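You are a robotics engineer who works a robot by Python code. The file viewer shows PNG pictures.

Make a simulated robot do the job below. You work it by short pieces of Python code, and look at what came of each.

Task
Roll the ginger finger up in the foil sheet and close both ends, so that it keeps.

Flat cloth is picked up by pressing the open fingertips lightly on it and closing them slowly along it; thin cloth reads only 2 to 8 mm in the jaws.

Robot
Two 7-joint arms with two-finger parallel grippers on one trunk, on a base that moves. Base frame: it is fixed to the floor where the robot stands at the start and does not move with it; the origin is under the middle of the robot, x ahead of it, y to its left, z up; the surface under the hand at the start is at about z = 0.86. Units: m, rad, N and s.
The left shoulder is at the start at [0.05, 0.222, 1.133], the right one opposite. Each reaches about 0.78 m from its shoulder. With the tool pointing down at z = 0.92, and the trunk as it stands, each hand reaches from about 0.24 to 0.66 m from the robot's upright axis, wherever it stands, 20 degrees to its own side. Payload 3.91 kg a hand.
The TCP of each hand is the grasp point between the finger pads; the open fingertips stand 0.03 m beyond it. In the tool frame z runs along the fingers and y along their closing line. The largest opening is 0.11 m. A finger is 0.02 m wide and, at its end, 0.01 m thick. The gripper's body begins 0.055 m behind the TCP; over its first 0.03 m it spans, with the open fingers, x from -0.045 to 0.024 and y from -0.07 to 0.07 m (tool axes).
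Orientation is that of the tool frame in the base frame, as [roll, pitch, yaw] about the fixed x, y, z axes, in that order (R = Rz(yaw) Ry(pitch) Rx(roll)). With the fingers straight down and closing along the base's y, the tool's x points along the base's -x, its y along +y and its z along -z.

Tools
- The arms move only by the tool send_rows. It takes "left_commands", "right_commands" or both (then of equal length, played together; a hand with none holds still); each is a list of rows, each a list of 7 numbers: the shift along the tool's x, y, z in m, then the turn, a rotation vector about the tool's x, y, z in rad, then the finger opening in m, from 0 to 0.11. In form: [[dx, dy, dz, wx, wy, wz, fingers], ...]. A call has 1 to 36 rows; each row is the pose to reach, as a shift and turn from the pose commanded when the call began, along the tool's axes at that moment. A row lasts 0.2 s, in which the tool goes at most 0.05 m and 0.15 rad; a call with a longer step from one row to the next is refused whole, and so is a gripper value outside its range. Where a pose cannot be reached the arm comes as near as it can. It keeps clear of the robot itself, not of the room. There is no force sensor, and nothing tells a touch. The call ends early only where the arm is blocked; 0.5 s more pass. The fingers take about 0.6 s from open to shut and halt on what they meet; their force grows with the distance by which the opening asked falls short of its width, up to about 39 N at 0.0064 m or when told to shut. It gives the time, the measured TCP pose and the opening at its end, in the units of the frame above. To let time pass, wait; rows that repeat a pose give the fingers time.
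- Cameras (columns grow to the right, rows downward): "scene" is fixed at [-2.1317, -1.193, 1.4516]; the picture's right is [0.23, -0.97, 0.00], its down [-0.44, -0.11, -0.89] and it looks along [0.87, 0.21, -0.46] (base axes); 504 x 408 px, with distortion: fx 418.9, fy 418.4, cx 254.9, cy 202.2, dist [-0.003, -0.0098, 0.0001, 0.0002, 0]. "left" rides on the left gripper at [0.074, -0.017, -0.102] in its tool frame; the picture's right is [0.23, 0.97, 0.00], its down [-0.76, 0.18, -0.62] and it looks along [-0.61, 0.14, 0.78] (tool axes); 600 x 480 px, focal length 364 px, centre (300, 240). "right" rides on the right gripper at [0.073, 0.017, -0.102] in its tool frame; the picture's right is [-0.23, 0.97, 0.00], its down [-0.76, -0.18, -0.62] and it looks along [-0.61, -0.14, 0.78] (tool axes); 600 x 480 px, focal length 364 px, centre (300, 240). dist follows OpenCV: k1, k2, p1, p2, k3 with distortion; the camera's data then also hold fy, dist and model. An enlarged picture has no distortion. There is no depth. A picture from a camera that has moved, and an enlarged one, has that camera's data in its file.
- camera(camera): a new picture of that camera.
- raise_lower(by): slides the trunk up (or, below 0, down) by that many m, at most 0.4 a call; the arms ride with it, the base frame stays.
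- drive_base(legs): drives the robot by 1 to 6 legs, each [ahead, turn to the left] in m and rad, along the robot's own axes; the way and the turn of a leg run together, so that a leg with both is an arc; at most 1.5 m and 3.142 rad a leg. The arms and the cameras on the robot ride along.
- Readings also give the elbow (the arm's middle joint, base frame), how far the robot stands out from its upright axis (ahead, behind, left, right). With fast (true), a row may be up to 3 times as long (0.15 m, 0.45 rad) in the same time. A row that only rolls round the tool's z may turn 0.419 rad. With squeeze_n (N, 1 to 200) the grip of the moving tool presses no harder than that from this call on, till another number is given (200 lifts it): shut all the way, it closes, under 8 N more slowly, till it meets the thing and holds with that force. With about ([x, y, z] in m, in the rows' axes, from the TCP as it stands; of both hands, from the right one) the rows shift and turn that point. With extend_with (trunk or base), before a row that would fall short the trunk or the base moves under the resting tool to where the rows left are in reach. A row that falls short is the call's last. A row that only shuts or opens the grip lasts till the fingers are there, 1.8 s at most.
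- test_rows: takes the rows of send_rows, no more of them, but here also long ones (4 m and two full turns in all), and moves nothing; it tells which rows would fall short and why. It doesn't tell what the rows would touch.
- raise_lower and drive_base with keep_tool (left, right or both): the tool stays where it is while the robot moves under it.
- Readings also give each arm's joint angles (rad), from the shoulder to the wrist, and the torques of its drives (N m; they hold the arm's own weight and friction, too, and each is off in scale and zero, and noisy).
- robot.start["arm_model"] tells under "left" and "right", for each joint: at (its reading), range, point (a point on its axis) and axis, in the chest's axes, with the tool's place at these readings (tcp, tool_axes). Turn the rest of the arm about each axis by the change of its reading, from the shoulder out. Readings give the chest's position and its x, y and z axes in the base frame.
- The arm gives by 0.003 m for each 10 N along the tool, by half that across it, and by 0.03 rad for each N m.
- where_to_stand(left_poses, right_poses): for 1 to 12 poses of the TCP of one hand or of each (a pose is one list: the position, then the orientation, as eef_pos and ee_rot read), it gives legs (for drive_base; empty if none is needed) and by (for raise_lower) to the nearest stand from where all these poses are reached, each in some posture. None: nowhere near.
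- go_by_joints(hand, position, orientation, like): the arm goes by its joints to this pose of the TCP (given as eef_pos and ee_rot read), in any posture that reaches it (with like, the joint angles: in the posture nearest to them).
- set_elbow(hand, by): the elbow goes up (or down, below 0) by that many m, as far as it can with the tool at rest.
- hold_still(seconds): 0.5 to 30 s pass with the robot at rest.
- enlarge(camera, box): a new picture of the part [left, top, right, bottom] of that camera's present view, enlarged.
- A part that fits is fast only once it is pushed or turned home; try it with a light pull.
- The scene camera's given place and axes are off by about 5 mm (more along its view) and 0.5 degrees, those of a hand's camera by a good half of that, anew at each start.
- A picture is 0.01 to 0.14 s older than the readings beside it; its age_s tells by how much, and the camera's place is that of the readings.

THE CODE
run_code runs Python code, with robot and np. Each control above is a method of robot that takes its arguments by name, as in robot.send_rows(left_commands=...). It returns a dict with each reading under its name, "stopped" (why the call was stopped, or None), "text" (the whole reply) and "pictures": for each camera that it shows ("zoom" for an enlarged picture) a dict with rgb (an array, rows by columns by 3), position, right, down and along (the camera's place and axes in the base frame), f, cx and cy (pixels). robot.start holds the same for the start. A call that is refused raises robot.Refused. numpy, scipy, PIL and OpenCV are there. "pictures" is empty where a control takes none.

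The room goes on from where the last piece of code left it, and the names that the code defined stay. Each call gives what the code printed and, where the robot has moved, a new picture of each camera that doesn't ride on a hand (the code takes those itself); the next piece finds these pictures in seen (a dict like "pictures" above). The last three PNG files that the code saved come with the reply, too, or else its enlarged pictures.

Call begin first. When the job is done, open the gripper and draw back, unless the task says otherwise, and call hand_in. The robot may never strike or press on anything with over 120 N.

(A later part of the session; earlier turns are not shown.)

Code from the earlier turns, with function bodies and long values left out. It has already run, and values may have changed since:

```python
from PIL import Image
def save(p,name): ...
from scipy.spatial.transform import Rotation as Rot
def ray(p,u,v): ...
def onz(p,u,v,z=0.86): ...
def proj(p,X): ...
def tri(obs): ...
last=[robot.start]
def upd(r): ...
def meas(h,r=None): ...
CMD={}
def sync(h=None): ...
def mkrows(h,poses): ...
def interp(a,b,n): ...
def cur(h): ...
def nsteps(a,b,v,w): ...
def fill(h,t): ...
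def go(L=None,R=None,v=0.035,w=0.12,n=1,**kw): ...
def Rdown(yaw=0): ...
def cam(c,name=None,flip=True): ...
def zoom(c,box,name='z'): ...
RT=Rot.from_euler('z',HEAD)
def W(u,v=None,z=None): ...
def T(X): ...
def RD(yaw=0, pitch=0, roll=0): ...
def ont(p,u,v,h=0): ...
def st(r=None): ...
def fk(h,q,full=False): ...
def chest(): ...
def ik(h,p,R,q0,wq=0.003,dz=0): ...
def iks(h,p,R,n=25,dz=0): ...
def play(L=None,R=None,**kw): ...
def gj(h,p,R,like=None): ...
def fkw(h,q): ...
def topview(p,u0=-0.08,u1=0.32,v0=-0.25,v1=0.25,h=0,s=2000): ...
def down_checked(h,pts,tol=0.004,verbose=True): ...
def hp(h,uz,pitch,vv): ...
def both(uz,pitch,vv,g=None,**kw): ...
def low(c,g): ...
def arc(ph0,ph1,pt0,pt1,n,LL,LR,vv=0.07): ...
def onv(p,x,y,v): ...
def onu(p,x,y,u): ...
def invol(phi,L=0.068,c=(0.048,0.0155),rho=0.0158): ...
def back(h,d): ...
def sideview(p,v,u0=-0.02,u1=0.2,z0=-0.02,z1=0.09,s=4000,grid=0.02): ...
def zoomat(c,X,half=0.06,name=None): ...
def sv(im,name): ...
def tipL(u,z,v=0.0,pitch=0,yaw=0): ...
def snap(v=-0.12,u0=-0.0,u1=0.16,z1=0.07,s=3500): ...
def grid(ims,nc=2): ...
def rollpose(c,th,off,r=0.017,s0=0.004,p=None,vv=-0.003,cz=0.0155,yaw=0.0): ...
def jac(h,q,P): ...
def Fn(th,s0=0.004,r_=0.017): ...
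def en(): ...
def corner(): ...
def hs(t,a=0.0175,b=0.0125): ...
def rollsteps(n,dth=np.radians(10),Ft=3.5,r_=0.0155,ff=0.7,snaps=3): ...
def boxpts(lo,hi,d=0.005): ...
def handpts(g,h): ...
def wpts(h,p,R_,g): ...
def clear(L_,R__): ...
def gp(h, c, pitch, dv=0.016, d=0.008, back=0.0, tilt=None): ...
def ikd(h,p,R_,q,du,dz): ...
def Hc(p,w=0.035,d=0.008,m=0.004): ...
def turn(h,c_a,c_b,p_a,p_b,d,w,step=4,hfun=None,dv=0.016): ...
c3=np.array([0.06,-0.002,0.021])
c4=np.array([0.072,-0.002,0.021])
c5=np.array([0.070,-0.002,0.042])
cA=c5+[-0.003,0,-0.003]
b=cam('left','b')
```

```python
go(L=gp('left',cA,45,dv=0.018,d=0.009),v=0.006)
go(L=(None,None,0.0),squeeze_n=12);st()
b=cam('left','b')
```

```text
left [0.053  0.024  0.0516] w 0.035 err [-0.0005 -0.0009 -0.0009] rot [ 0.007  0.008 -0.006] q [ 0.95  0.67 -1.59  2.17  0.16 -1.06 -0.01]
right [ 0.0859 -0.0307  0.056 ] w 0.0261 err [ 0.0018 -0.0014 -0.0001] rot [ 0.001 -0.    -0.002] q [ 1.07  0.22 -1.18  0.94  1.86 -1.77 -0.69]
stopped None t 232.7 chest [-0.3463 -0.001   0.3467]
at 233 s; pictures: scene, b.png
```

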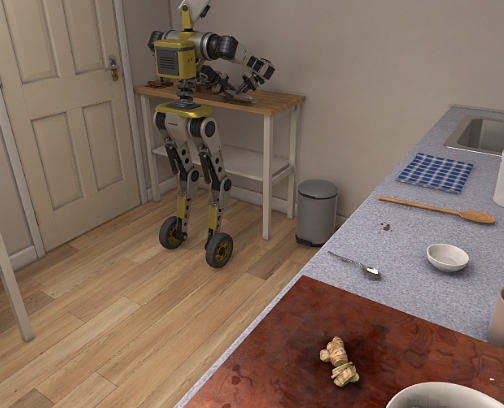

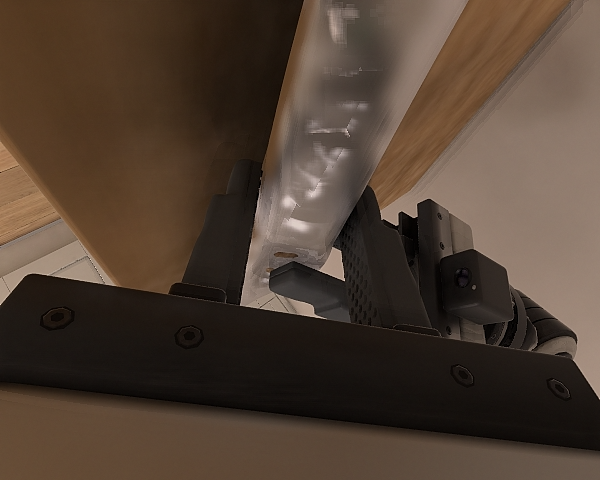

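```python
go(R=(None,None,0.038),n=3)
go(R=gp('right',c5,-45,dv=0.018,back=0.055),v=0.008);st()
go(R=(W(0.09,-0.16,0.13),RD(np.pi/2,-0.2,0.5),0.11),v=0.025)
go(R=(W(0.08,-0.2,0.055),RD(np.pi/2,0,0.78),0.11),v=0.02)
ims=[snap(-0.12,0.01,0.17)]
c6=np.array([0.069,-0.002,0.032]);c7=np.array([0.072,-0.002,0.022])
turn('left',cA,c6,45,22,0.009,0.036,dv=0.018,step=3);ims.append(snap(-0.12,0.01,0.17))
turn('left',c6,c7,22,0,0.009,0.036,dv=0.018,step=3);ims.append(snap(-0.12,0.01,0.17));ims.append(snap(0,0.01,0.17))
st();sv(grid(ims),'s1');b=cam('left','b');zoom('scene',[215,78,275,118],'z3')
```

```text
left [0.0534 0.0238 0.0516] w 0.0346 err [-0.0002 -0.0011 -0.0009] rot [0.001 0.004 0.002] q [ 0.94  0.67 -1.59  2.17  0.15 -1.06  0.  ]
right [ 0.1187 -0.0537  0.0922] w 0.0384 err [-0.0006 -0.0011  0.0009] rot [-0.002  0.001  0.001] q [ 1.18  0.19 -1.15  0.76  1.87 -1.89 -0.76]
stopped None t 236.1 chest [-0.3462 -0.0009  0.3467]
left [0.0726 0.0246 0.0405] w 0.0341 err [ 0.0006 -0.0003 -0.0005] rot [-0.001  0.001  0.005] q [ 1.18  0.56 -1.5   1.74  1.4  -1.08 -0.44]
right [ 0.0793 -0.2029  0.0558] w 0.1099 err [-0.0007 -0.0029  0.0008] rot [-0.003  0.003  0.002] q [ 0.67  1.   -0.88  1.68  1.84 -1.16 -1.22]
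stopped None t 242.9 chest [-0.346  -0.002   0.3454]
at 243 s; pictures: scene, s1.png, b.png, z3.png
```

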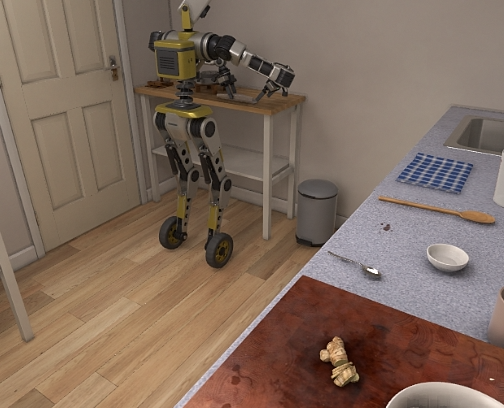

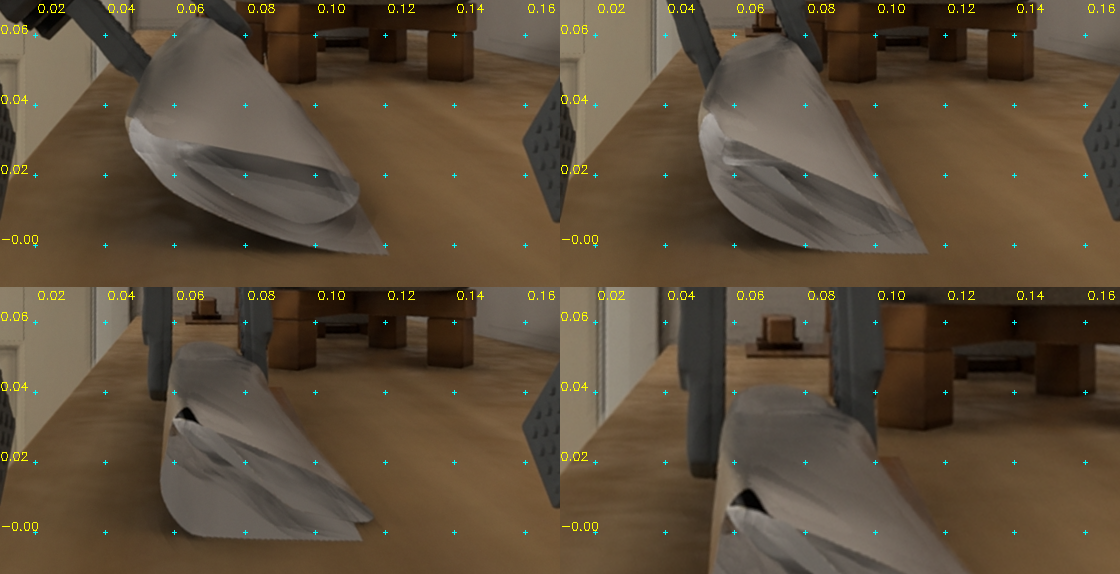

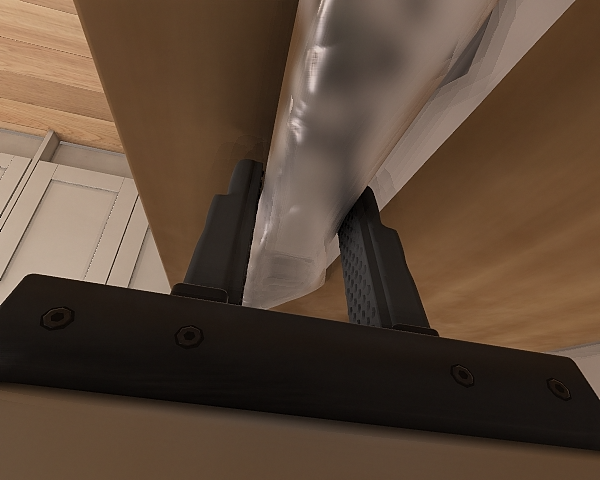

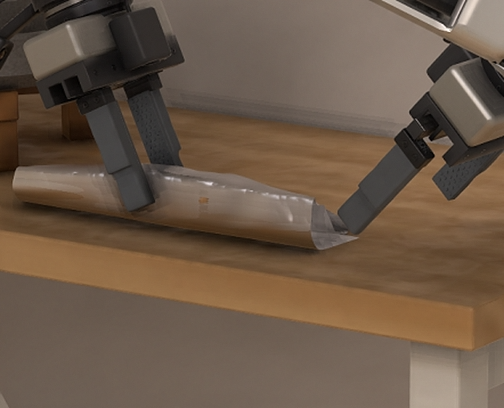

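```python
ims=[]
c8=np.array([0.072,-0.002,0.022]);c9=np.array([0.072,-0.002,0.022])
turn('left',c7,c8,0,-22,0.009,0.035,dv=0.018,step=3);ims.append(snap(-0.12,0.01,0.17))
turn('left',c8,c9,-22,-45,0.009,0.035,dv=0.018,step=3);ims.append(snap(-0.12,0.01,0.17));ims.append(snap(0,0.01,0.17))
st();sv(grid(ims),'s1');b=cam('left','b');zoom('scene',[215,78,275,118],'z3')
```

```text
left [0.0847 0.024  0.046 ] w 0.0341 err [-0.0007 -0.0009  0.0003] rot [-0.001 -0.001  0.005] q [ 1.15  0.21 -1.4   0.89  2.03 -1.68 -0.75]
right [ 0.0795 -0.203   0.0557] w 0.1099 err [-0.0005 -0.003   0.0007] rot [-0.003  0.003  0.002] q [ 0.67  1.   -0.88  1.68  1.84 -1.16 -1.22]
stopped None t 246.3 chest [-0.3459 -0.002   0.3457]
at 246 s; pictures: scene, s1.png, b.png, z3.png
```

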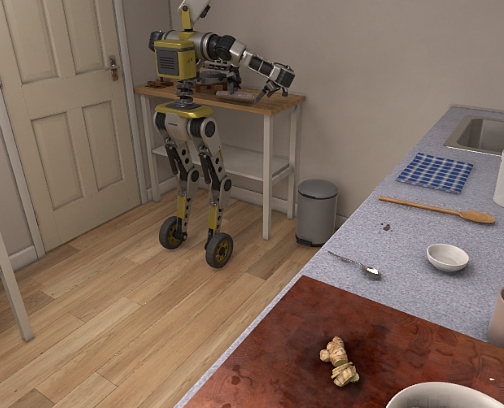

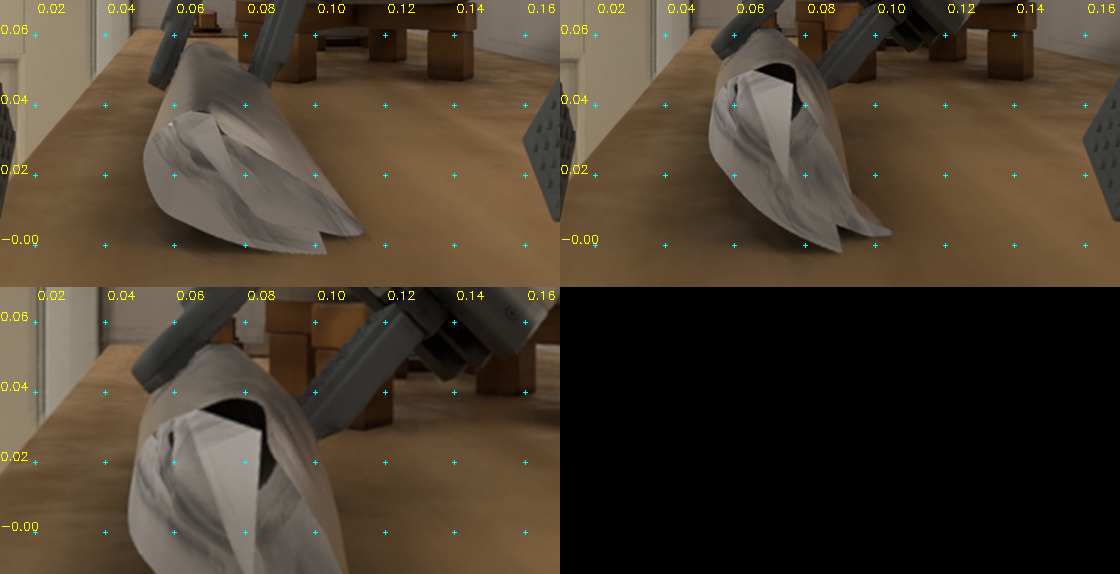

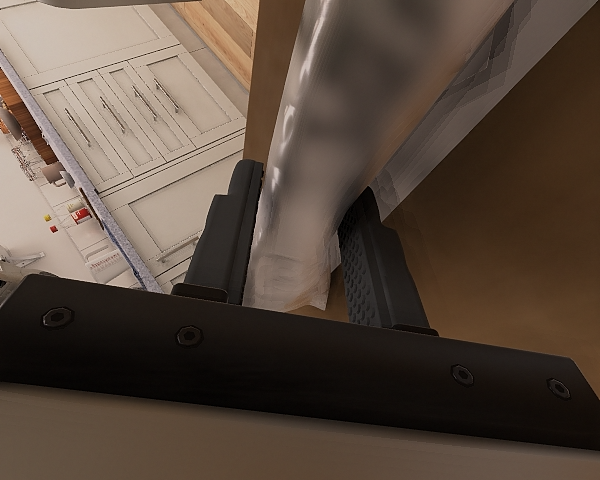

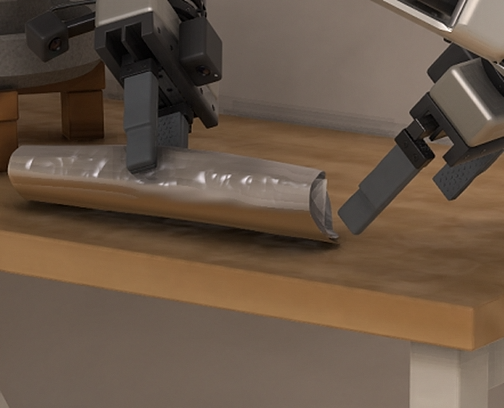

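```python
c10=np.array([0.072,-0.002,0.039])
go(L=gp('left',c10,-45,d=0.009,dv=0.018),v=0.004)
cB=c10+[-0.001,0,-0.001]
go(R=(W(0.06,-0.19,0.12),RD(np.pi/2,0,0.6),0.08),v=0.025)
go(R=(*gp('right',cB,45,back=0.058,dv=0.018),0.056),v=0.02)
go(R=gp('right',cB,45,back=0.032,dv=0.018),v=0.01);st()
a=cam('right','a');b=cam('left','b')
```

```text
left [0.0857 0.0253 0.0514] w 0.0341 err [ 0.0003  0.0004 -0.0011] rot [ 0.001 -0.002  0.004] q [ 1.16  0.22 -1.39  0.9   2.03 -1.68 -0.74]
right [ 0.0356 -0.0431  0.0727] w 0.0559 err [-0.0008 -0.0002  0.0001] rot [ 0.002  0.003 -0.   ] q [ 0.57  0.7  -1.19  2.29  0.17 -1.15 -0.31]
stopped None t 251.8 chest [-0.3457 -0.0005  0.347 ]
at 252 s; pictures: scene, a.png, b.png
```

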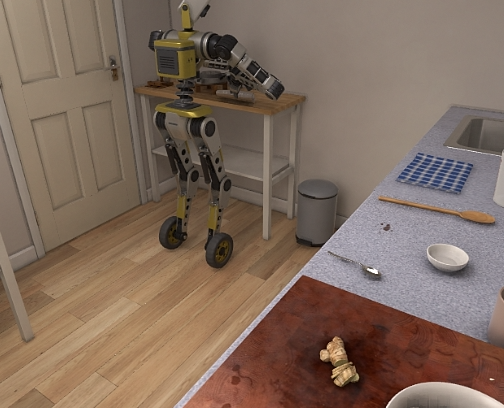

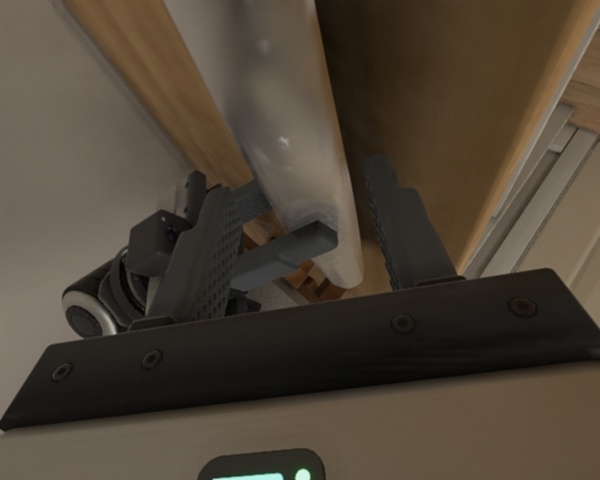

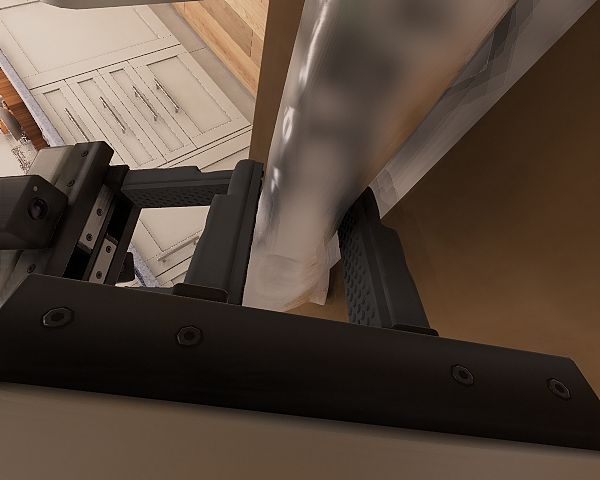

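```python
go(R=gp('right',cB,45,dv=0.018,d=0.009),v=0.006)
go(R=(None,None,0.0),squeeze_n=12);st()
w=last[0]['right_width']
a=cam('right','a')
if 0.022<w<0.04:
    go(L=(None,None,0.046),n=3)
    go(L=gp('left',c10,-45,d=0.009,dv=0.018,back=0.05),v=0.008)
    go(L=(W(0.11,0.10,0.135),RD(-np.pi/2,-0.4,-0.1),0.10),v=0.02);st()
b=cam('left','b');zoom('scene',[215,78,275,118],'z3')
```

```text
left [0.0857 0.0253 0.0513] w 0.0336 err [ 0.0003  0.0004 -0.0012] rot [-0.002 -0.002  0.004] q [ 1.16  0.22 -1.39  0.9   2.03 -1.69 -0.74]
right [ 0.058  -0.0301  0.0516] w 0.0309 err [ 0.0005 -0.0012  0.0001] rot [ 0.003 -0.001 -0.003] q [ 0.6   0.64 -1.22  2.17  0.16 -1.09 -0.31]
stopped None t 255.5 chest [-0.3455 -0.0014  0.346 ]
left [0.109  0.0995 0.132 ] w 0.0999 err [-0.001  -0.0005 -0.003 ] rot [-0.001 -0.    -0.002] q [ 1.44  0.41 -1.48  1.28  1.81 -1.75 -0.7 ]
right [ 0.0571 -0.0302  0.0514] w 0.0306 err [-0.0004 -0.0013 -0.0001] rot [ 0.003 -0.    -0.001] q [ 0.6   0.64 -1.22  2.17  0.16 -1.09 -0.31]
stopped None t 260.0 chest [-0.3463 -0.0009  0.3473]
at 260 s; pictures: scene, a.png, b.png, z3.png
```

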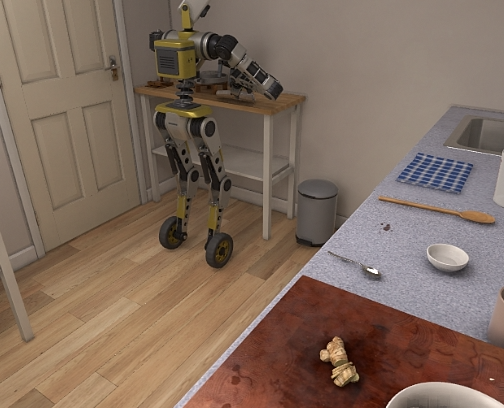

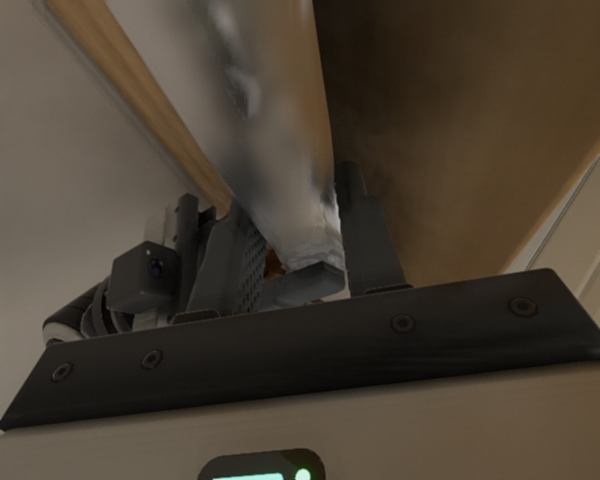

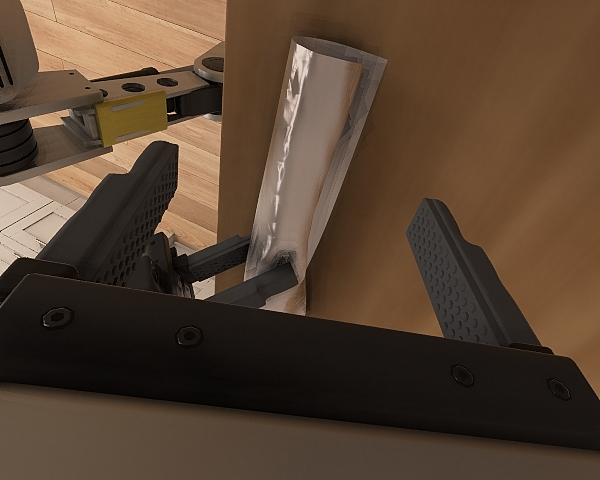

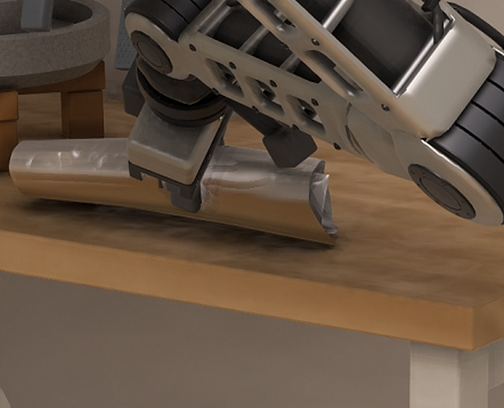

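```python
c11=np.array([0.066,-0.002,0.024])
go(R=gp('right',(0.069,-0.002,0.032),45,dv=0.018,d=0.009),v=0.003)
turn('right',(0.069,-0.002,0.024),c11,45,20,0.009,0.031,dv=0.018,step=3);st()
b0=cam('left','b0')
c12=np.array([0.066,-0.002,0.023])
turn('right',c11,c12,20,0,0.009,0.031,dv=0.018,step=3);st()
b=cam('left','b');zoom('scene',[215,78,275,118],'z3')
```

```text
left [0.1091 0.0995 0.132 ] w 0.0999 err [-0.0009 -0.0005 -0.003 ] rot [-0.005  0.004  0.001] q [ 1.44  0.41 -1.48  1.28  1.82 -1.75 -0.7 ]
right [ 0.0582 -0.0309  0.0428] w 0.0288 err [-0.0013 -0.002   0.0006] rot [-0.     0.    -0.003] q [ 0.75  0.59 -1.15  2.02  0.78 -1.22 -0.41]
stopped None t 263.8 chest [-0.3463 -0.0008  0.3474]
left [0.1091 0.0995 0.1321] w 0.0999 err [-0.0009 -0.0005 -0.0029] rot [-0.005  0.004  0.001] q [ 1.44  0.41 -1.48  1.28  1.82 -1.75 -0.7 ]
right [ 0.0659 -0.0308  0.0417] w 0.0286 err [-0.0001 -0.0019 -0.0003] rot [-0.003  0.001 -0.001] q [ 0.84  0.51 -1.09  1.78  1.18 -1.37 -0.51]
stopped None t 265.5 chest [-0.3464 -0.0008  0.3474]
at 265 s; pictures: scene, b0.png, b.png, z3.png
```

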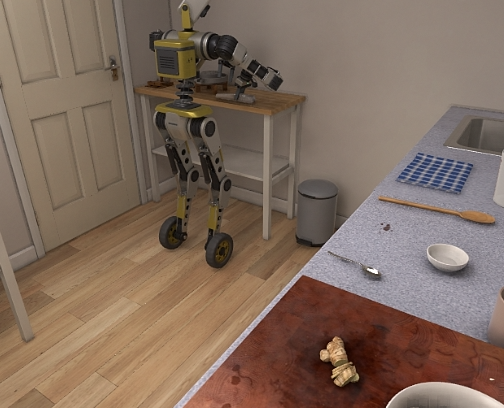

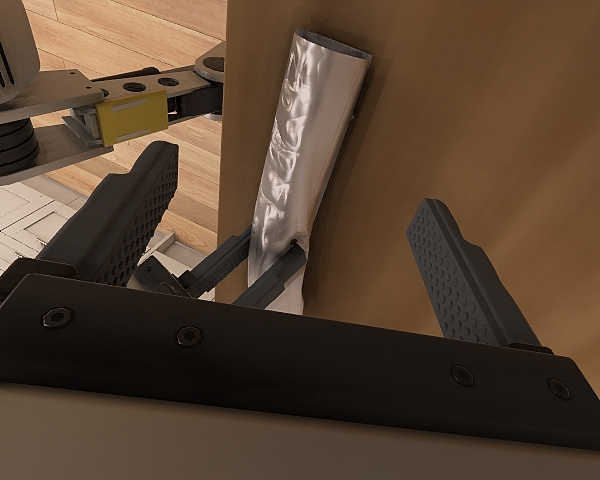

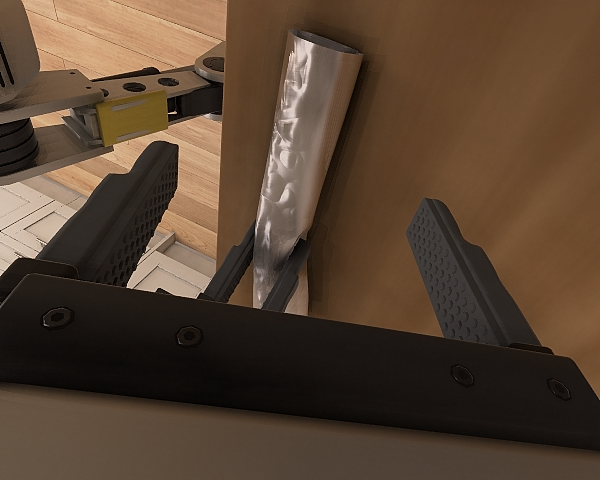

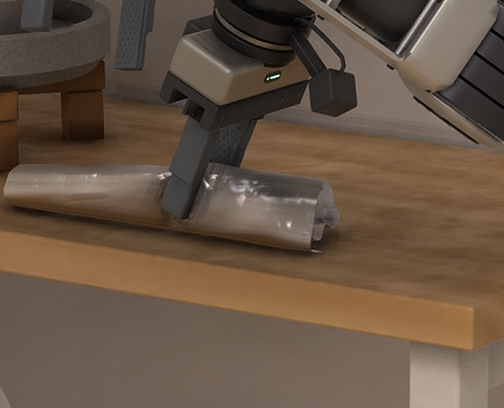

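```python
for zz in [0.021,0.019,0.017]:
    go(R=gp('right',(0.066,-0.002,zz),0,dv=0.018,d=0.009),n=2)
    e=T(meas('right')[0])-T(CMD['right'][0]);print(zz,e,last[0]['right_joint torques'])
    if e[2]>0.0012:break
c13=np.array([0.068,-0.002,zz+0.001])
turn('right',(0.066,-0.002,zz+0.001),c13,0,-45,0.009,0.029,dv=0.018,step=3);st()
b=cam('left','b');zoom('scene',[215,78,275,118],'z3')
```

```text
0.021 [-0.0007 -0.001   0.0005] [11.23, 0.91, 4.35, 3.48, 0.36, 0.36, -0.15]
0.019 [-0.0007 -0.0023  0.0019] [10.93, 0.82, 4.01, 3.49, 0.3, 0.26, -0.1]
left [0.1091 0.0995 0.1321] w 0.0999 err [-0.0009 -0.0005 -0.0029] rot [-0.005  0.004  0.001] q [ 1.44  0.41 -1.48  1.28  1.82 -1.75 -0.7 ]
right [ 0.0819 -0.0308  0.0437] w 0.0278 err [ 0.0005 -0.0019  0.0002] rot [0.001 0.003 0.   ] q [ 0.98  0.18 -1.02  0.92  1.69 -1.84 -0.7 ]
stopped None t 270.4 chest [-0.3464 -0.0008  0.3474]
at 270 s; pictures: scene, b.png, z3.png
```

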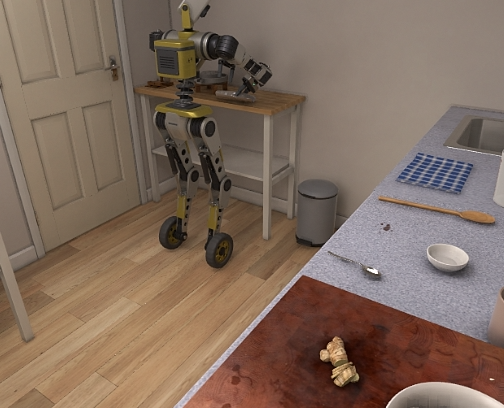

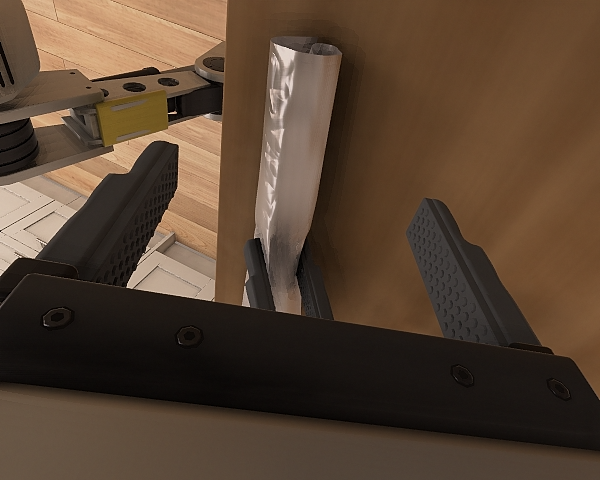

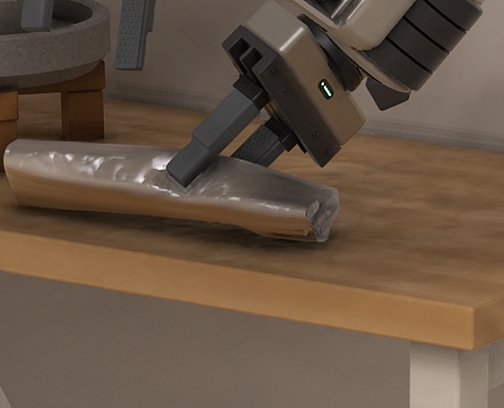

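```python
c14=np.array([0.072,-0.002,0.046])
go(R=gp('right',c14,-45,dv=0.018,d=0.009),v=0.004)
b1=cam('left','b1')
cA=c14+[-0.005,0,-0.005]
go(L=(*gp('left',cA+[0,0.02,0],20,back=0.075),0.07),v=0.02)
go(L=gp('left',cA,45,back=0.055,dv=0.018),v=0.015)
go(L=gp('left',cA,45,back=0.04,dv=0.018),v=0.01);st()
b=cam('left','b');zoom('scene',[215,78,275,118],'z3')
```

```text
left [0.0273 0.0415 0.08  ] w 0.0699 err [ 0.0001 -0.0007 -0.0007] rot [ 0.     0.003 -0.   ] q [ 1.01  0.75 -1.63  2.33  0.17 -1.13  0.04]
right [ 0.0849 -0.0311  0.059 ] w 0.0278 err [-0.0005 -0.0023 -0.0005] rot [-0.001  0.001 -0.001] q [ 1.    0.19 -1.    0.95  1.7  -1.86 -0.66]
stopped None t 275.8 chest [-0.3445 -0.0015  0.347 ]
at 276 s; pictures: scene, b1.png, b.png, z3.png
```

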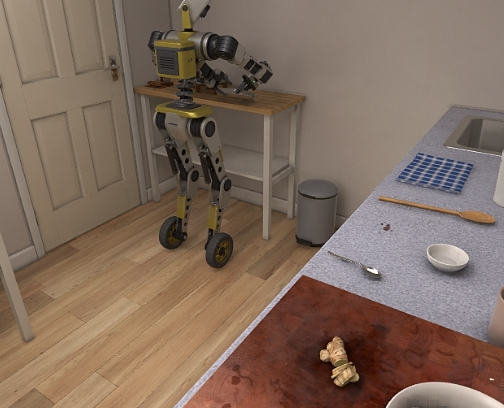

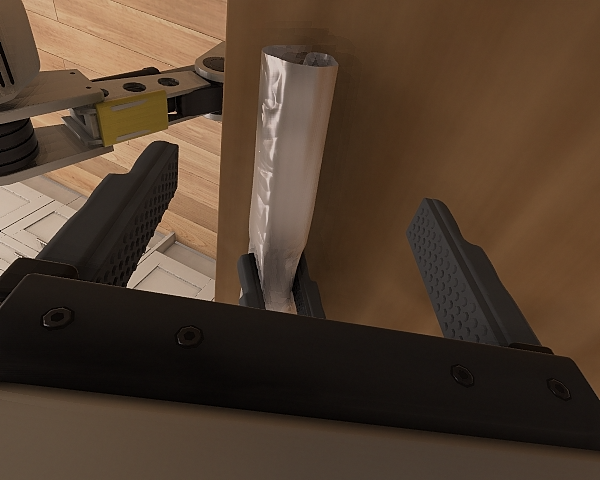

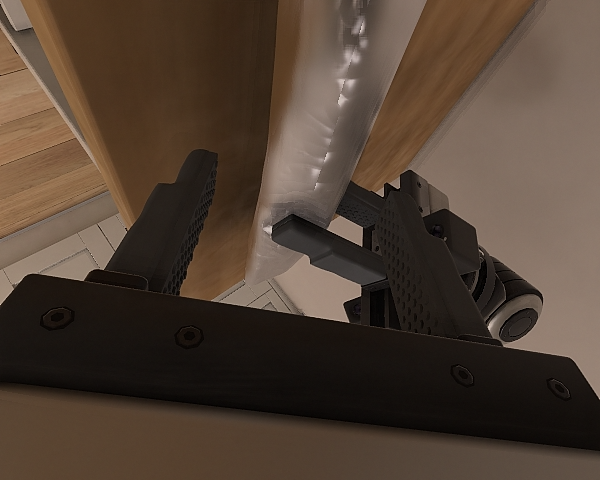

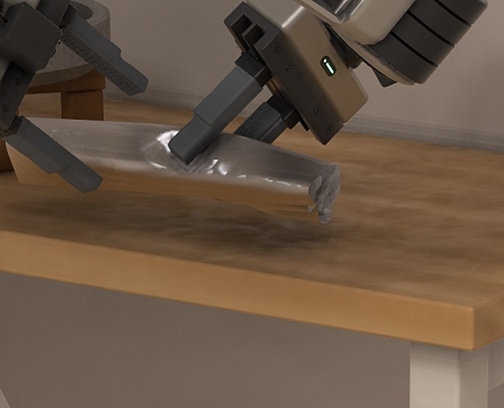

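```python
print(onv(b1,300,55,0.128))
cA=c14+[-0.003,0,-0.003]
go(L=(*gp('left',cA,45,back=0.035,dv=0.018),0.064),v=0.006)
go(L=gp('left',cA,45,dv=0.018,d=0.007),v=0.006)
b0=cam('left','b0')
go(L=(None,None,0.0),squeeze_n=12);st()
w=last[0]['left_width']
if 0.028<w<0.045:
    go(R=(None,None,0.042),n=3)
    go(R=gp('right',c14,-45,dv=0.018,d=0.009,back=0.055),v=0.008);st()
    go(R=(W(0.09,-0.16,0.14),RD(np.pi/2,-0.2,0.5),0.11),v=0.025)
    go(R=(W(0.08,-0.2,0.06),RD(np.pi/2,0,0.78),0.11),v=0.02)
    sv(snap(-0.12,0.01,0.17,z1=0.08),'s1')
b=cam('left','b')
```

```text
[0.0696 0.128  0.0528]
left [0.0546 0.0267 0.0585] w 0.0344 err [0.0003 0.001  0.0008] rot [0.001 0.001 0.005] q [ 0.99  0.67 -1.62  2.18  0.16 -1.07  0.04]
right [ 0.0847 -0.0311  0.0587] w 0.0278 err [-0.0008 -0.0022 -0.0008] rot [-0.001  0.001 -0.001] q [ 1.    0.19 -1.    0.95  1.7  -1.86 -0.66]
stopped None t 280.6 chest [-0.3445 -0.0015  0.347 ]
left [0.0536 0.0264 0.0576] w 0.034 err [-0.0006  0.0007 -0.0001] rot [0.002 0.003 0.002] q [ 0.99  0.67 -1.62  2.18  0.16 -1.07  0.04]
right [ 0.121  -0.0527  0.0945] w 0.0418 err [ 0.0003 -0.0005 -0.0002] rot [0.001 0.003 0.   ] q [ 1.13  0.15 -0.98  0.74  1.71 -1.96 -0.75]
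stopped None t 283.5 chest [-0.3444 -0.0015  0.347 ]
at 286 s; pictures: scene, b0.png, s1.png, b.png
```

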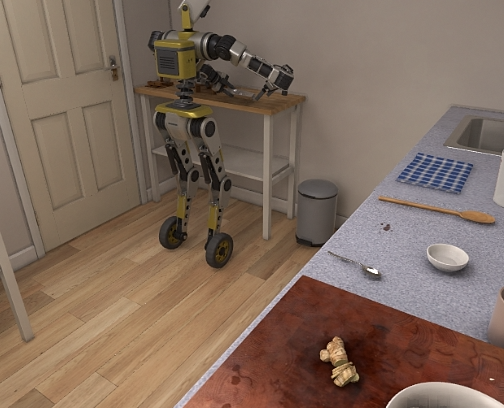

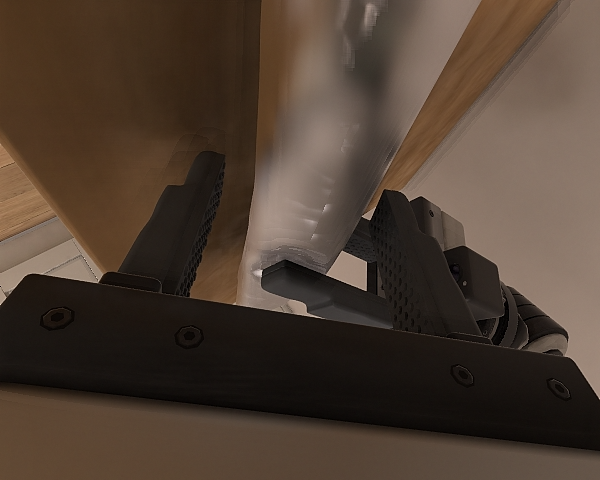

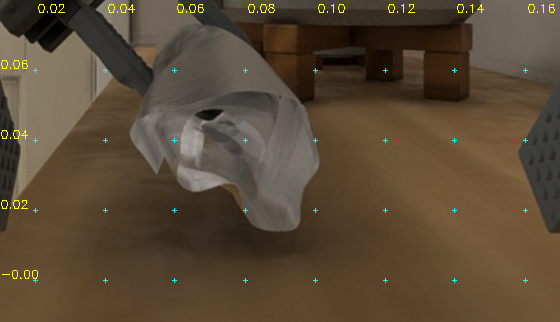

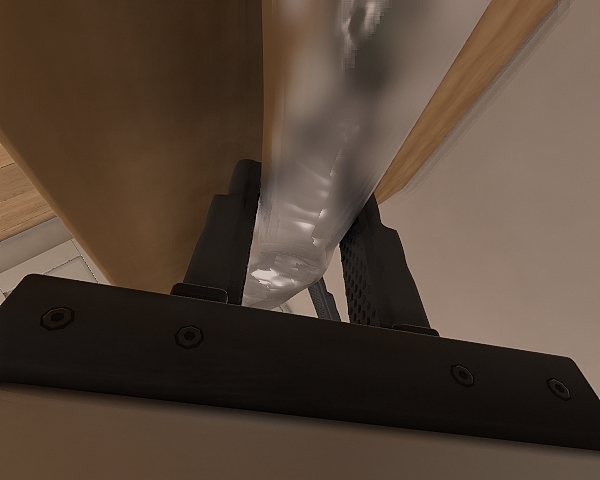

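```python
turn('left',cA,(0.072,-0.002,0.03),45,20,0.007,0.035,dv=0.018,step=3)
turn('left',(0.072,-0.002,0.03),(0.072,-0.002,0.019),20,0,0.007,0.035,dv=0.018,step=3);st()
ims=[snap(-0.12,0.01,0.17,z1=0.08)]
zoom('scene',[215,78,275,118],'z2')
go(R=(W(0.08,-0.22,0.07),),n=2)
cH=np.array([0.04,-0.002,0.12])
go(L=gp('left',(0.072,-0.002,0.05),0,d=0.007,dv=0.018),v=0.008)
go(L=gp('left',cH,0,d=0.007,dv=0.018),R=(W(0.05,-0.215,0.11),RD(np.pi/2,0,0.9)),v=0.012);st()
q=zoomat('right',(0.04,-0.1,0.12),0.07)
ims.append(sideview(q,-0.125,u0=-0.04,u1=0.12,z0=0.074,z1=0.166,s=3500)[:ims[0].shape[0],:ims[0].shape[1]]);sv(grid(ims),'s1')
zoom('scene',[210,65,270,105],'z3')
```

```text
left [0.0715 0.0268 0.0399] w 0.0339 err [-0.0005  0.0011  0.0001] rot [ 0.002 -0.005  0.001] q [ 1.22  0.56 -1.57  1.74  1.42 -1.03 -0.44]
right [ 0.08   -0.2009  0.0613] w 0.1102 err [-0.     -0.0009  0.0013] rot [-0.007  0.    -0.004] q [ 0.61  0.97 -0.78  1.7   1.79 -1.21 -1.18]
stopped None t 290.3 chest [-0.3471 -0.0017  0.3469]
left [0.04   0.0267 0.1414] w 0.0339 err [0.     0.0009 0.0006] rot [ 0.002 -0.005  0.001] q [ 1.37  0.63 -1.46  1.97  1.52 -1.21 -0.26]
right [ 0.0496 -0.2173  0.1101] w 0.1102 err [-0.0004 -0.0023  0.0001] rot [-0.001  0.     0.   ] q [ 0.51  1.13 -0.65  1.82  2.01 -1.19 -1.24]
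stopped None t 294.4 chest [-0.3471 -0.0016  0.3469]
at 294 s; pictures: scene, z2.png, s1.png, z3.png
```

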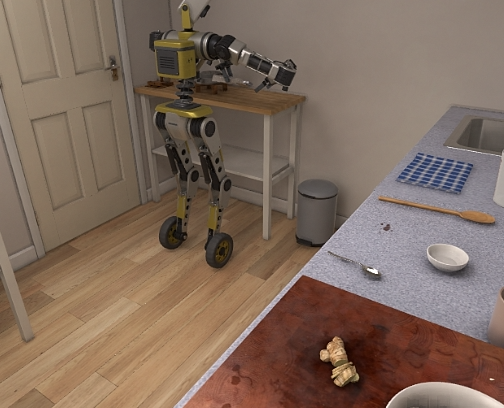

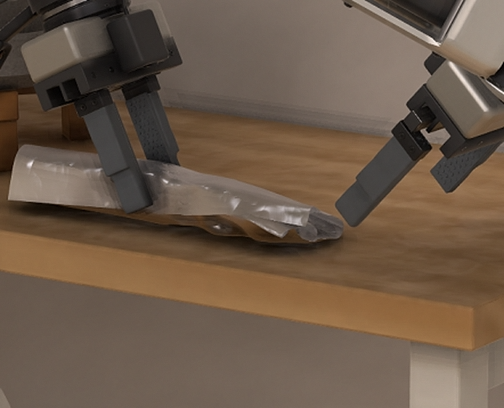

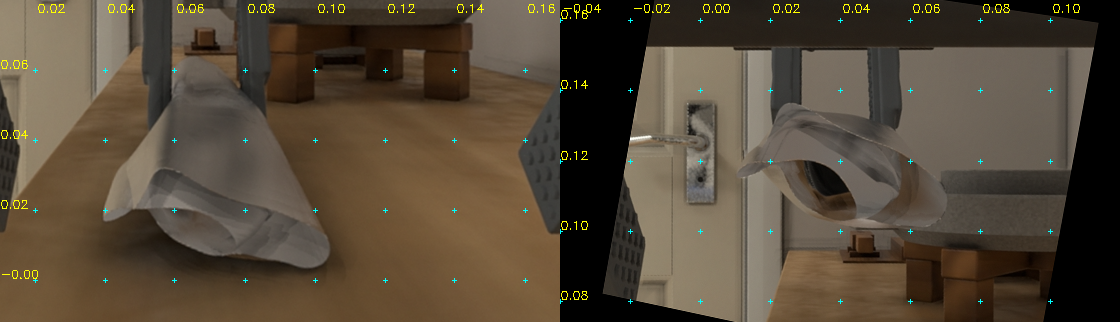

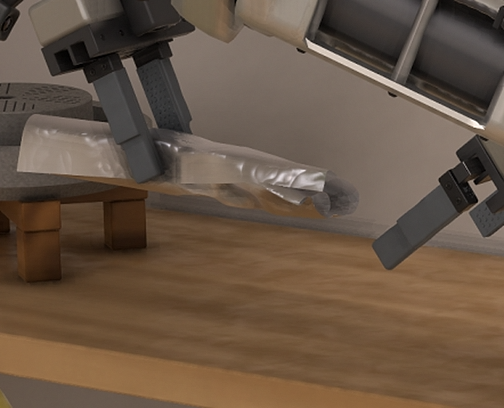

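```python
def RA(h,psi):
    psi=np.radians(psi);s=1 if h=='right' else -1
    zt=np.array([0,s,0.]);xt=np.array([np.sin(psi),0,np.cos(psi)])
    return RT*Rot.from_matrix(np.c_[xt,np.cross(zt,xt),zt])
def ap(h,tipuvz,psi):
    R_=RA(h,psi);return W(tipuvz)-R_.apply([0,0,0.03]),R_
for uu in [0.04,0.0]:
  q=np.array(last[0]['right_joint angles'])
  for psi in [180,240,300,360,410,360,300,240,180,120,90]:
    q,e=ik('right',*ap('right',(uu,-0.11,0.15),psi),q);print(uu,psi,q.round(2),round(e,3))
print(last[0]['text'])
```

```text
0.04 180 [ 0.24  0.83 -0.43  1.76  2.4  -1.14 -1.52] 0.0
0.04 240 [ 0.36  0.96 -0.65  1.76  2.59 -1.05 -0.61] 0.0
0.04 300 [ 0.52  1.04 -0.88  1.76  2.75 -0.99  0.31] 0.0
0.04 360 [ 0.58  1.07 -0.98  1.76  2.81 -0.97  1.31] 0.0
0.04 410 [ 0.58  1.07 -0.98  1.76  2.81 -0.97  2.18] 0.0
0.04 360 [ 0.44  1.01 -0.77  1.76  2.68 -1.01  1.41] 0.0
0.04 300 [ 0.3   0.9  -0.54  1.76  2.49 -1.09  0.5 ] 0.0
0.04 240 [ 0.2   0.76 -0.33  1.76  2.31 -1.19 -0.41] 0.0
0.04 180 [ 0.15  0.61 -0.18  1.76  2.16 -1.31 -1.36] 0.0
0.04 120 [ 0.13  0.48 -0.05  1.76  2.04 -1.43 -2.34] 0.0
0.04 90 [ 0.13  0.42  0.    1.76  1.98 -1.49 -2.83] 0.0
0.0 180 [ 0.08  0.9  -0.36  1.91  2.42 -1.08 -1.55] 0.0
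0.0 240 [ 0.21  1.04 -0.59  1.91  2.62 -0.98 -0.66] 0.0
0.0 300 [ 0.37  1.13 -0.81  1.91  2.77 -0.93  0.25] 0.0
0.0 360 [ 0.42  1.15 -0.88  1.91  2.81 -0.92  1.27] 0.0
0.0 410 [ 0.42  1.15 -0.88  1.91  2.81 -0.92  2.14] 0.0
0.0 360 [ 0.27  1.08 -0.67  1.91  2.68 -0.96  1.38] 0.0
0.0 300 [ 0.11  0.95 -0.42  1.91  2.48 -1.05  0.49] 0.0
0.0 240 [ 0.02  0.78 -0.23  1.91  2.29 -1.17 -0.4 ] 0.0
0.0 180 [-0.01  0.61 -0.08  1.91  2.14 -1.31 -1.34] 0.0
0.0 120 [-0.01  0.47  0.03  1.91  2.02 -1.44 -2.31] 0.0
0.0 90 [-0.01  0.4   0.08  1.91  1.97 -1.51 -2.81] 0.0
clock: 294.4
left_eef_pos: [0.2593, -0.4525, 1.0024]
left_ee_rot: [3.136, 0.434, 1.227]
left_width: 0.0339
left_joint angles: [1.372, 0.627, -1.457, 1.974, 1.524, -1.206, -0.257]
left_joint torques: [12.33, 0.24, 6.35, 0.53, 0.15, 0.44, 0.01]
left_elbow: [0.2963, -0.0885, 1.1596]
right_eef_pos: [0.1865, -0.6855, 0.9711]
right_ee_rot: [-3.142, 0.899, -1.913]
right_width: 0.1102
right_joint angles: [0.508, 1.129, -0.648, 1.819, 2.011, -1.194, -1.243]
right_joint torques: [8.26, 6.77, 5.03, 2.54, 0.94, 0.1, -0.13]
right_elbow: [-0.1499, -0.8499, 1.0948]
left joints allow a turn about the tool's z of: [2.618, -3.142]
right joints allow a turn about the tool's z of: [4.363, -1.745]
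trunk travel left (down, up): [-0.449, 0.033]
robot x, y, heading: [-0.1135, -0.35, -0.333]
stands out: [0.464, 0.293, 0.441, 0.557]
chest position: [-0.1149, -0.3493, 1.2079]
chest axes: [[0.9436, -0.3311, -0.0001], [0.3311, 0.9436, 0.0], [0.0001, 0.0, 1.0]]
at 294 s; pictures: none, as the robot has not moved
```

```python
cH=np.array([0.05,-0.002,0.15])
go(L=gp('left',cH,30,d=0.007,dv=0.018),R=(W(0.05,-0.215,0.15),RD(np.pi/2,0,0.9),0.06),v=0.012,w=0.05)
go(R=ap('right',(0.05,-0.165,0.15),180),v=0.02)
for psi in [240,300,360,420]:
    go(R=ap('right',(0.05,-0.165,0.15),psi),w=0.2 if False else 0.14)
st()
a=cam('right','a');zoom('scene',[210,60,280,105],'z3')
```

```text
left [0.04   0.0261 0.1678] w 0.0344 err [ 0.0004  0.0004 -0.0003] rot [-0.002  0.002  0.002] q [ 1.42  0.69 -1.54  2.3   0.91 -1.18  0.02]
right [ 0.0497 -0.1962  0.1502] w 0.06 err [-0.0003 -0.0012  0.0002] rot [-0.004  0.007  0.002] q [ 0.32  0.99 -0.53  1.64  2.62 -1.23  2.52]
stopped None t 307.7 chest [-0.346  -0.0013  0.3462]
at 308 s; pictures: scene, a.png, z3.png
```

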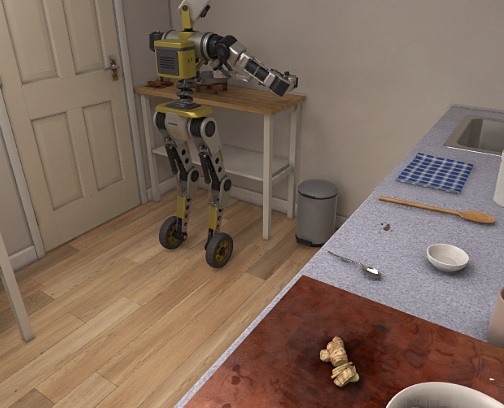

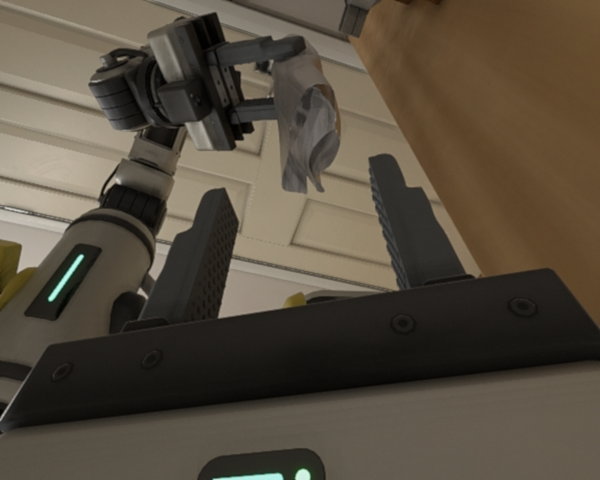

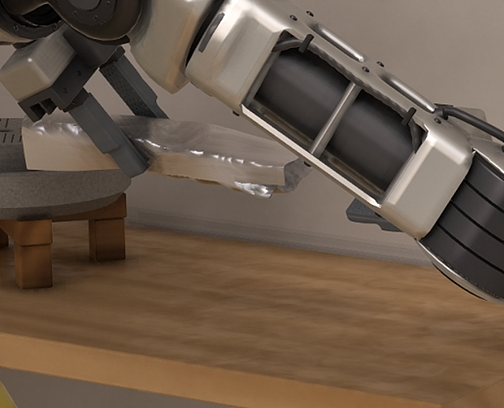

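```python
a1=zoomat('right',(0.05,-0.125,0.15),0.05,'a1')
go(R=ap('right',(0.05,-0.165,0.15),340),w=0.14)
a2=zoomat('right',(0.05,-0.125,0.15),0.05,'a2')
go(R=ap('right',(0.05,-0.165,0.15),420),w=0.14)
sv(np.hstack([sideview(x,-0.125,u0=0,u1=0.1,z0=0.11,z1=0.19,s=5000,grid=0.01) for x in (a1,a2)]),'s1')
```

```text
at 312 s; pictures: scene, a1.png, a2.png, s1.png
```

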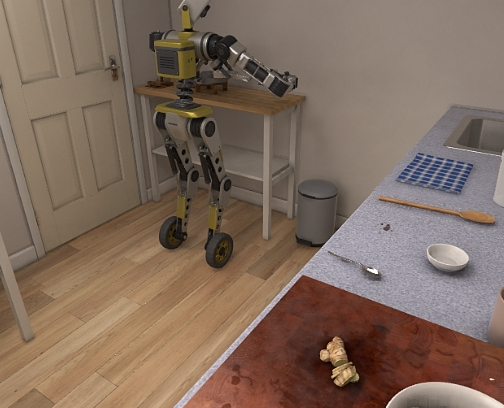

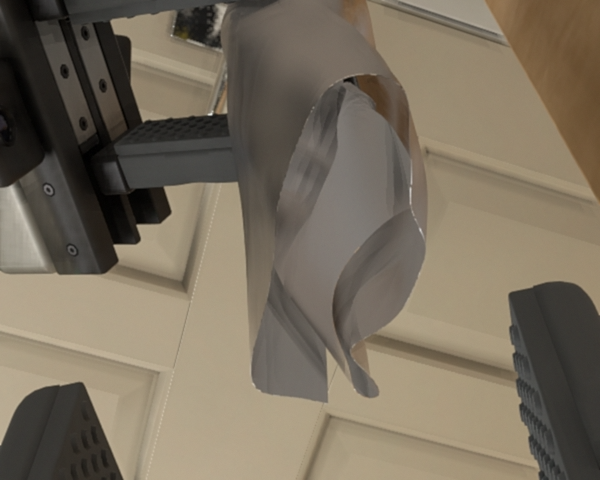

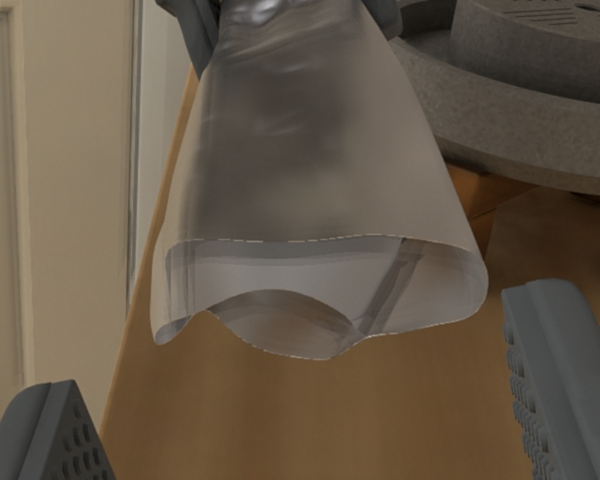

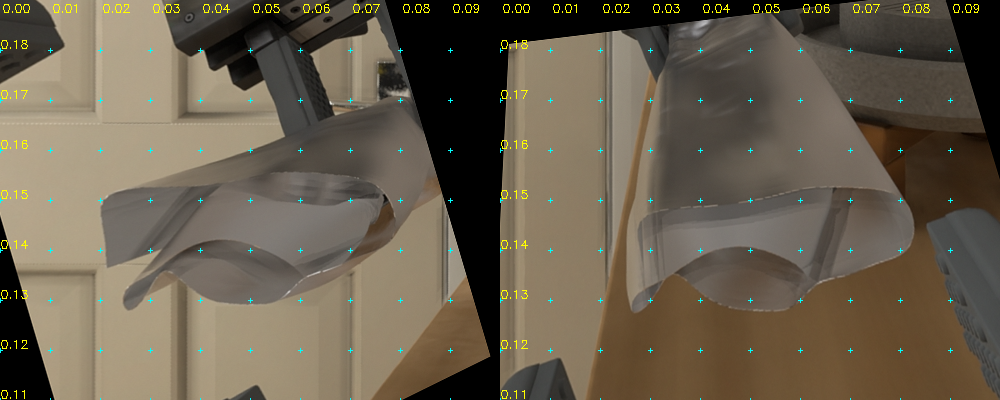

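```python
ax=np.array([0.052,0.143])
go(R=(*ap('right',(ax[0],-0.14,ax[1]),428),0.05),v=0.01)
go(R=ap('right',(ax[0],-0.103,ax[1]),428),v=0.006)
a=cam('right','a0')
go(R=(None,None,0.015),n=8,squeeze_n=15);go(R=(None,None,0.0));st()
a=cam('right','a');b=cam('left','b')
print(last[0]['right_joint torques'])
```

```text
left [0.0401 0.026  0.1678] w 0.0344 err [ 0.0005  0.0003 -0.0003] rot [-0.001  0.002 -0.   ] q [ 1.42  0.69 -1.53  2.3   0.92 -1.18  0.01]
right [ 0.0502 -0.1349  0.1436] w 0.0017 err [-0.0018 -0.0019  0.0006] rot [0.001 0.002 0.001] q [ 0.38  0.9  -0.64  1.71  2.54 -1.07  2.69]
stopped None t 319.2 chest [-0.3468 -0.0022  0.3454]
[8.96, 5.76, 4.29, 3.68, 1.03, -0.12, -0.12]
at 319 s; pictures: scene, a0.png, a.png, b.png
```

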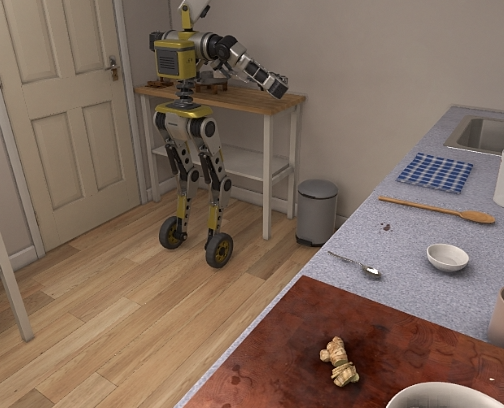

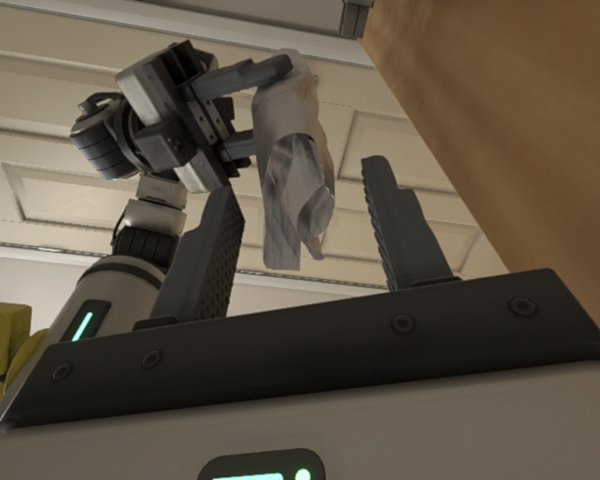

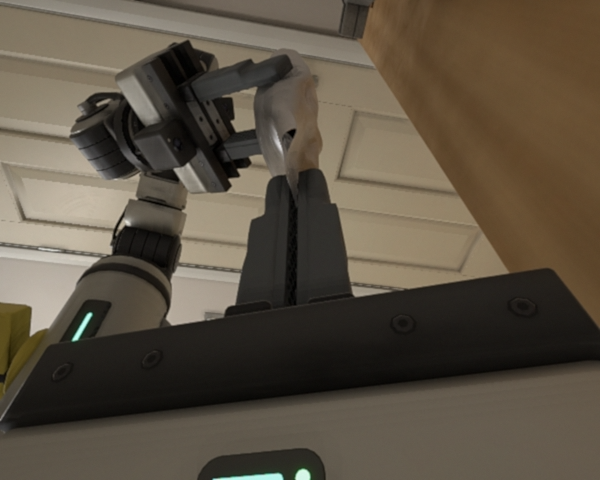

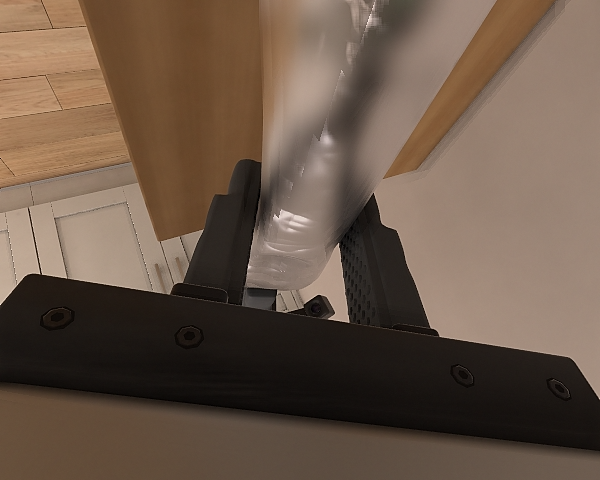

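```python
def twist(h,ax,v0,v1,psi0,psi1,step=7):
    n=max(2,int(abs(psi1-psi0)/step))
    return play(**{h[0].upper():[(*ap(h,(ax[0],v0+(v1-v0)*t,ax[1]),psi0+(psi1-psi0)*t),0.0) for t in np.arange(1,n+1)/n]})
ims=[]
stg=[(428,-0.103),(368,-0.101),(308,-0.098),(248,-0.094)]
for (pa,va),(pb,vb) in zip(stg[:-1],stg[1:]):
    r=twist('right',ax,va,vb,pa,pb);print(pb,r['right_width'],r['right_joint torques'],r['left_width'],T(meas('right')[0])-T(CMD['right'][0]))
    ims.append(robot.enlarge(camera='right',box=[175,20,425,220])['pictures']['zoom']['rgb'][::1,::1])
ims.append(np.array(Image.fromarray(robot.enlarge(camera='scene',box=[215,65,275,113])['pictures']['zoom']['rgb']).resize((600,480))))
sv(grid(ims),'s1')
```

```text
368 0.0017 [8.09, 5.62, 4.08, 3.92, 1.1, -0.06, -0.14] 0.0343 [-0.0008 -0.0019  0.0014]
308 0.0017 [7.52, 5.79, 3.45, 4.95, 1.06, 0.19, -0.06] 0.0343 [-0.0016 -0.0003  0.001 ]
248 0.0017 [8.24, 4.94, 2.3, 5.31, 0.96, 0.1, -0.14] 0.0343 [-0.0009 -0.0007  0.0001]
at 325 s; pictures: scene, s1.png
```

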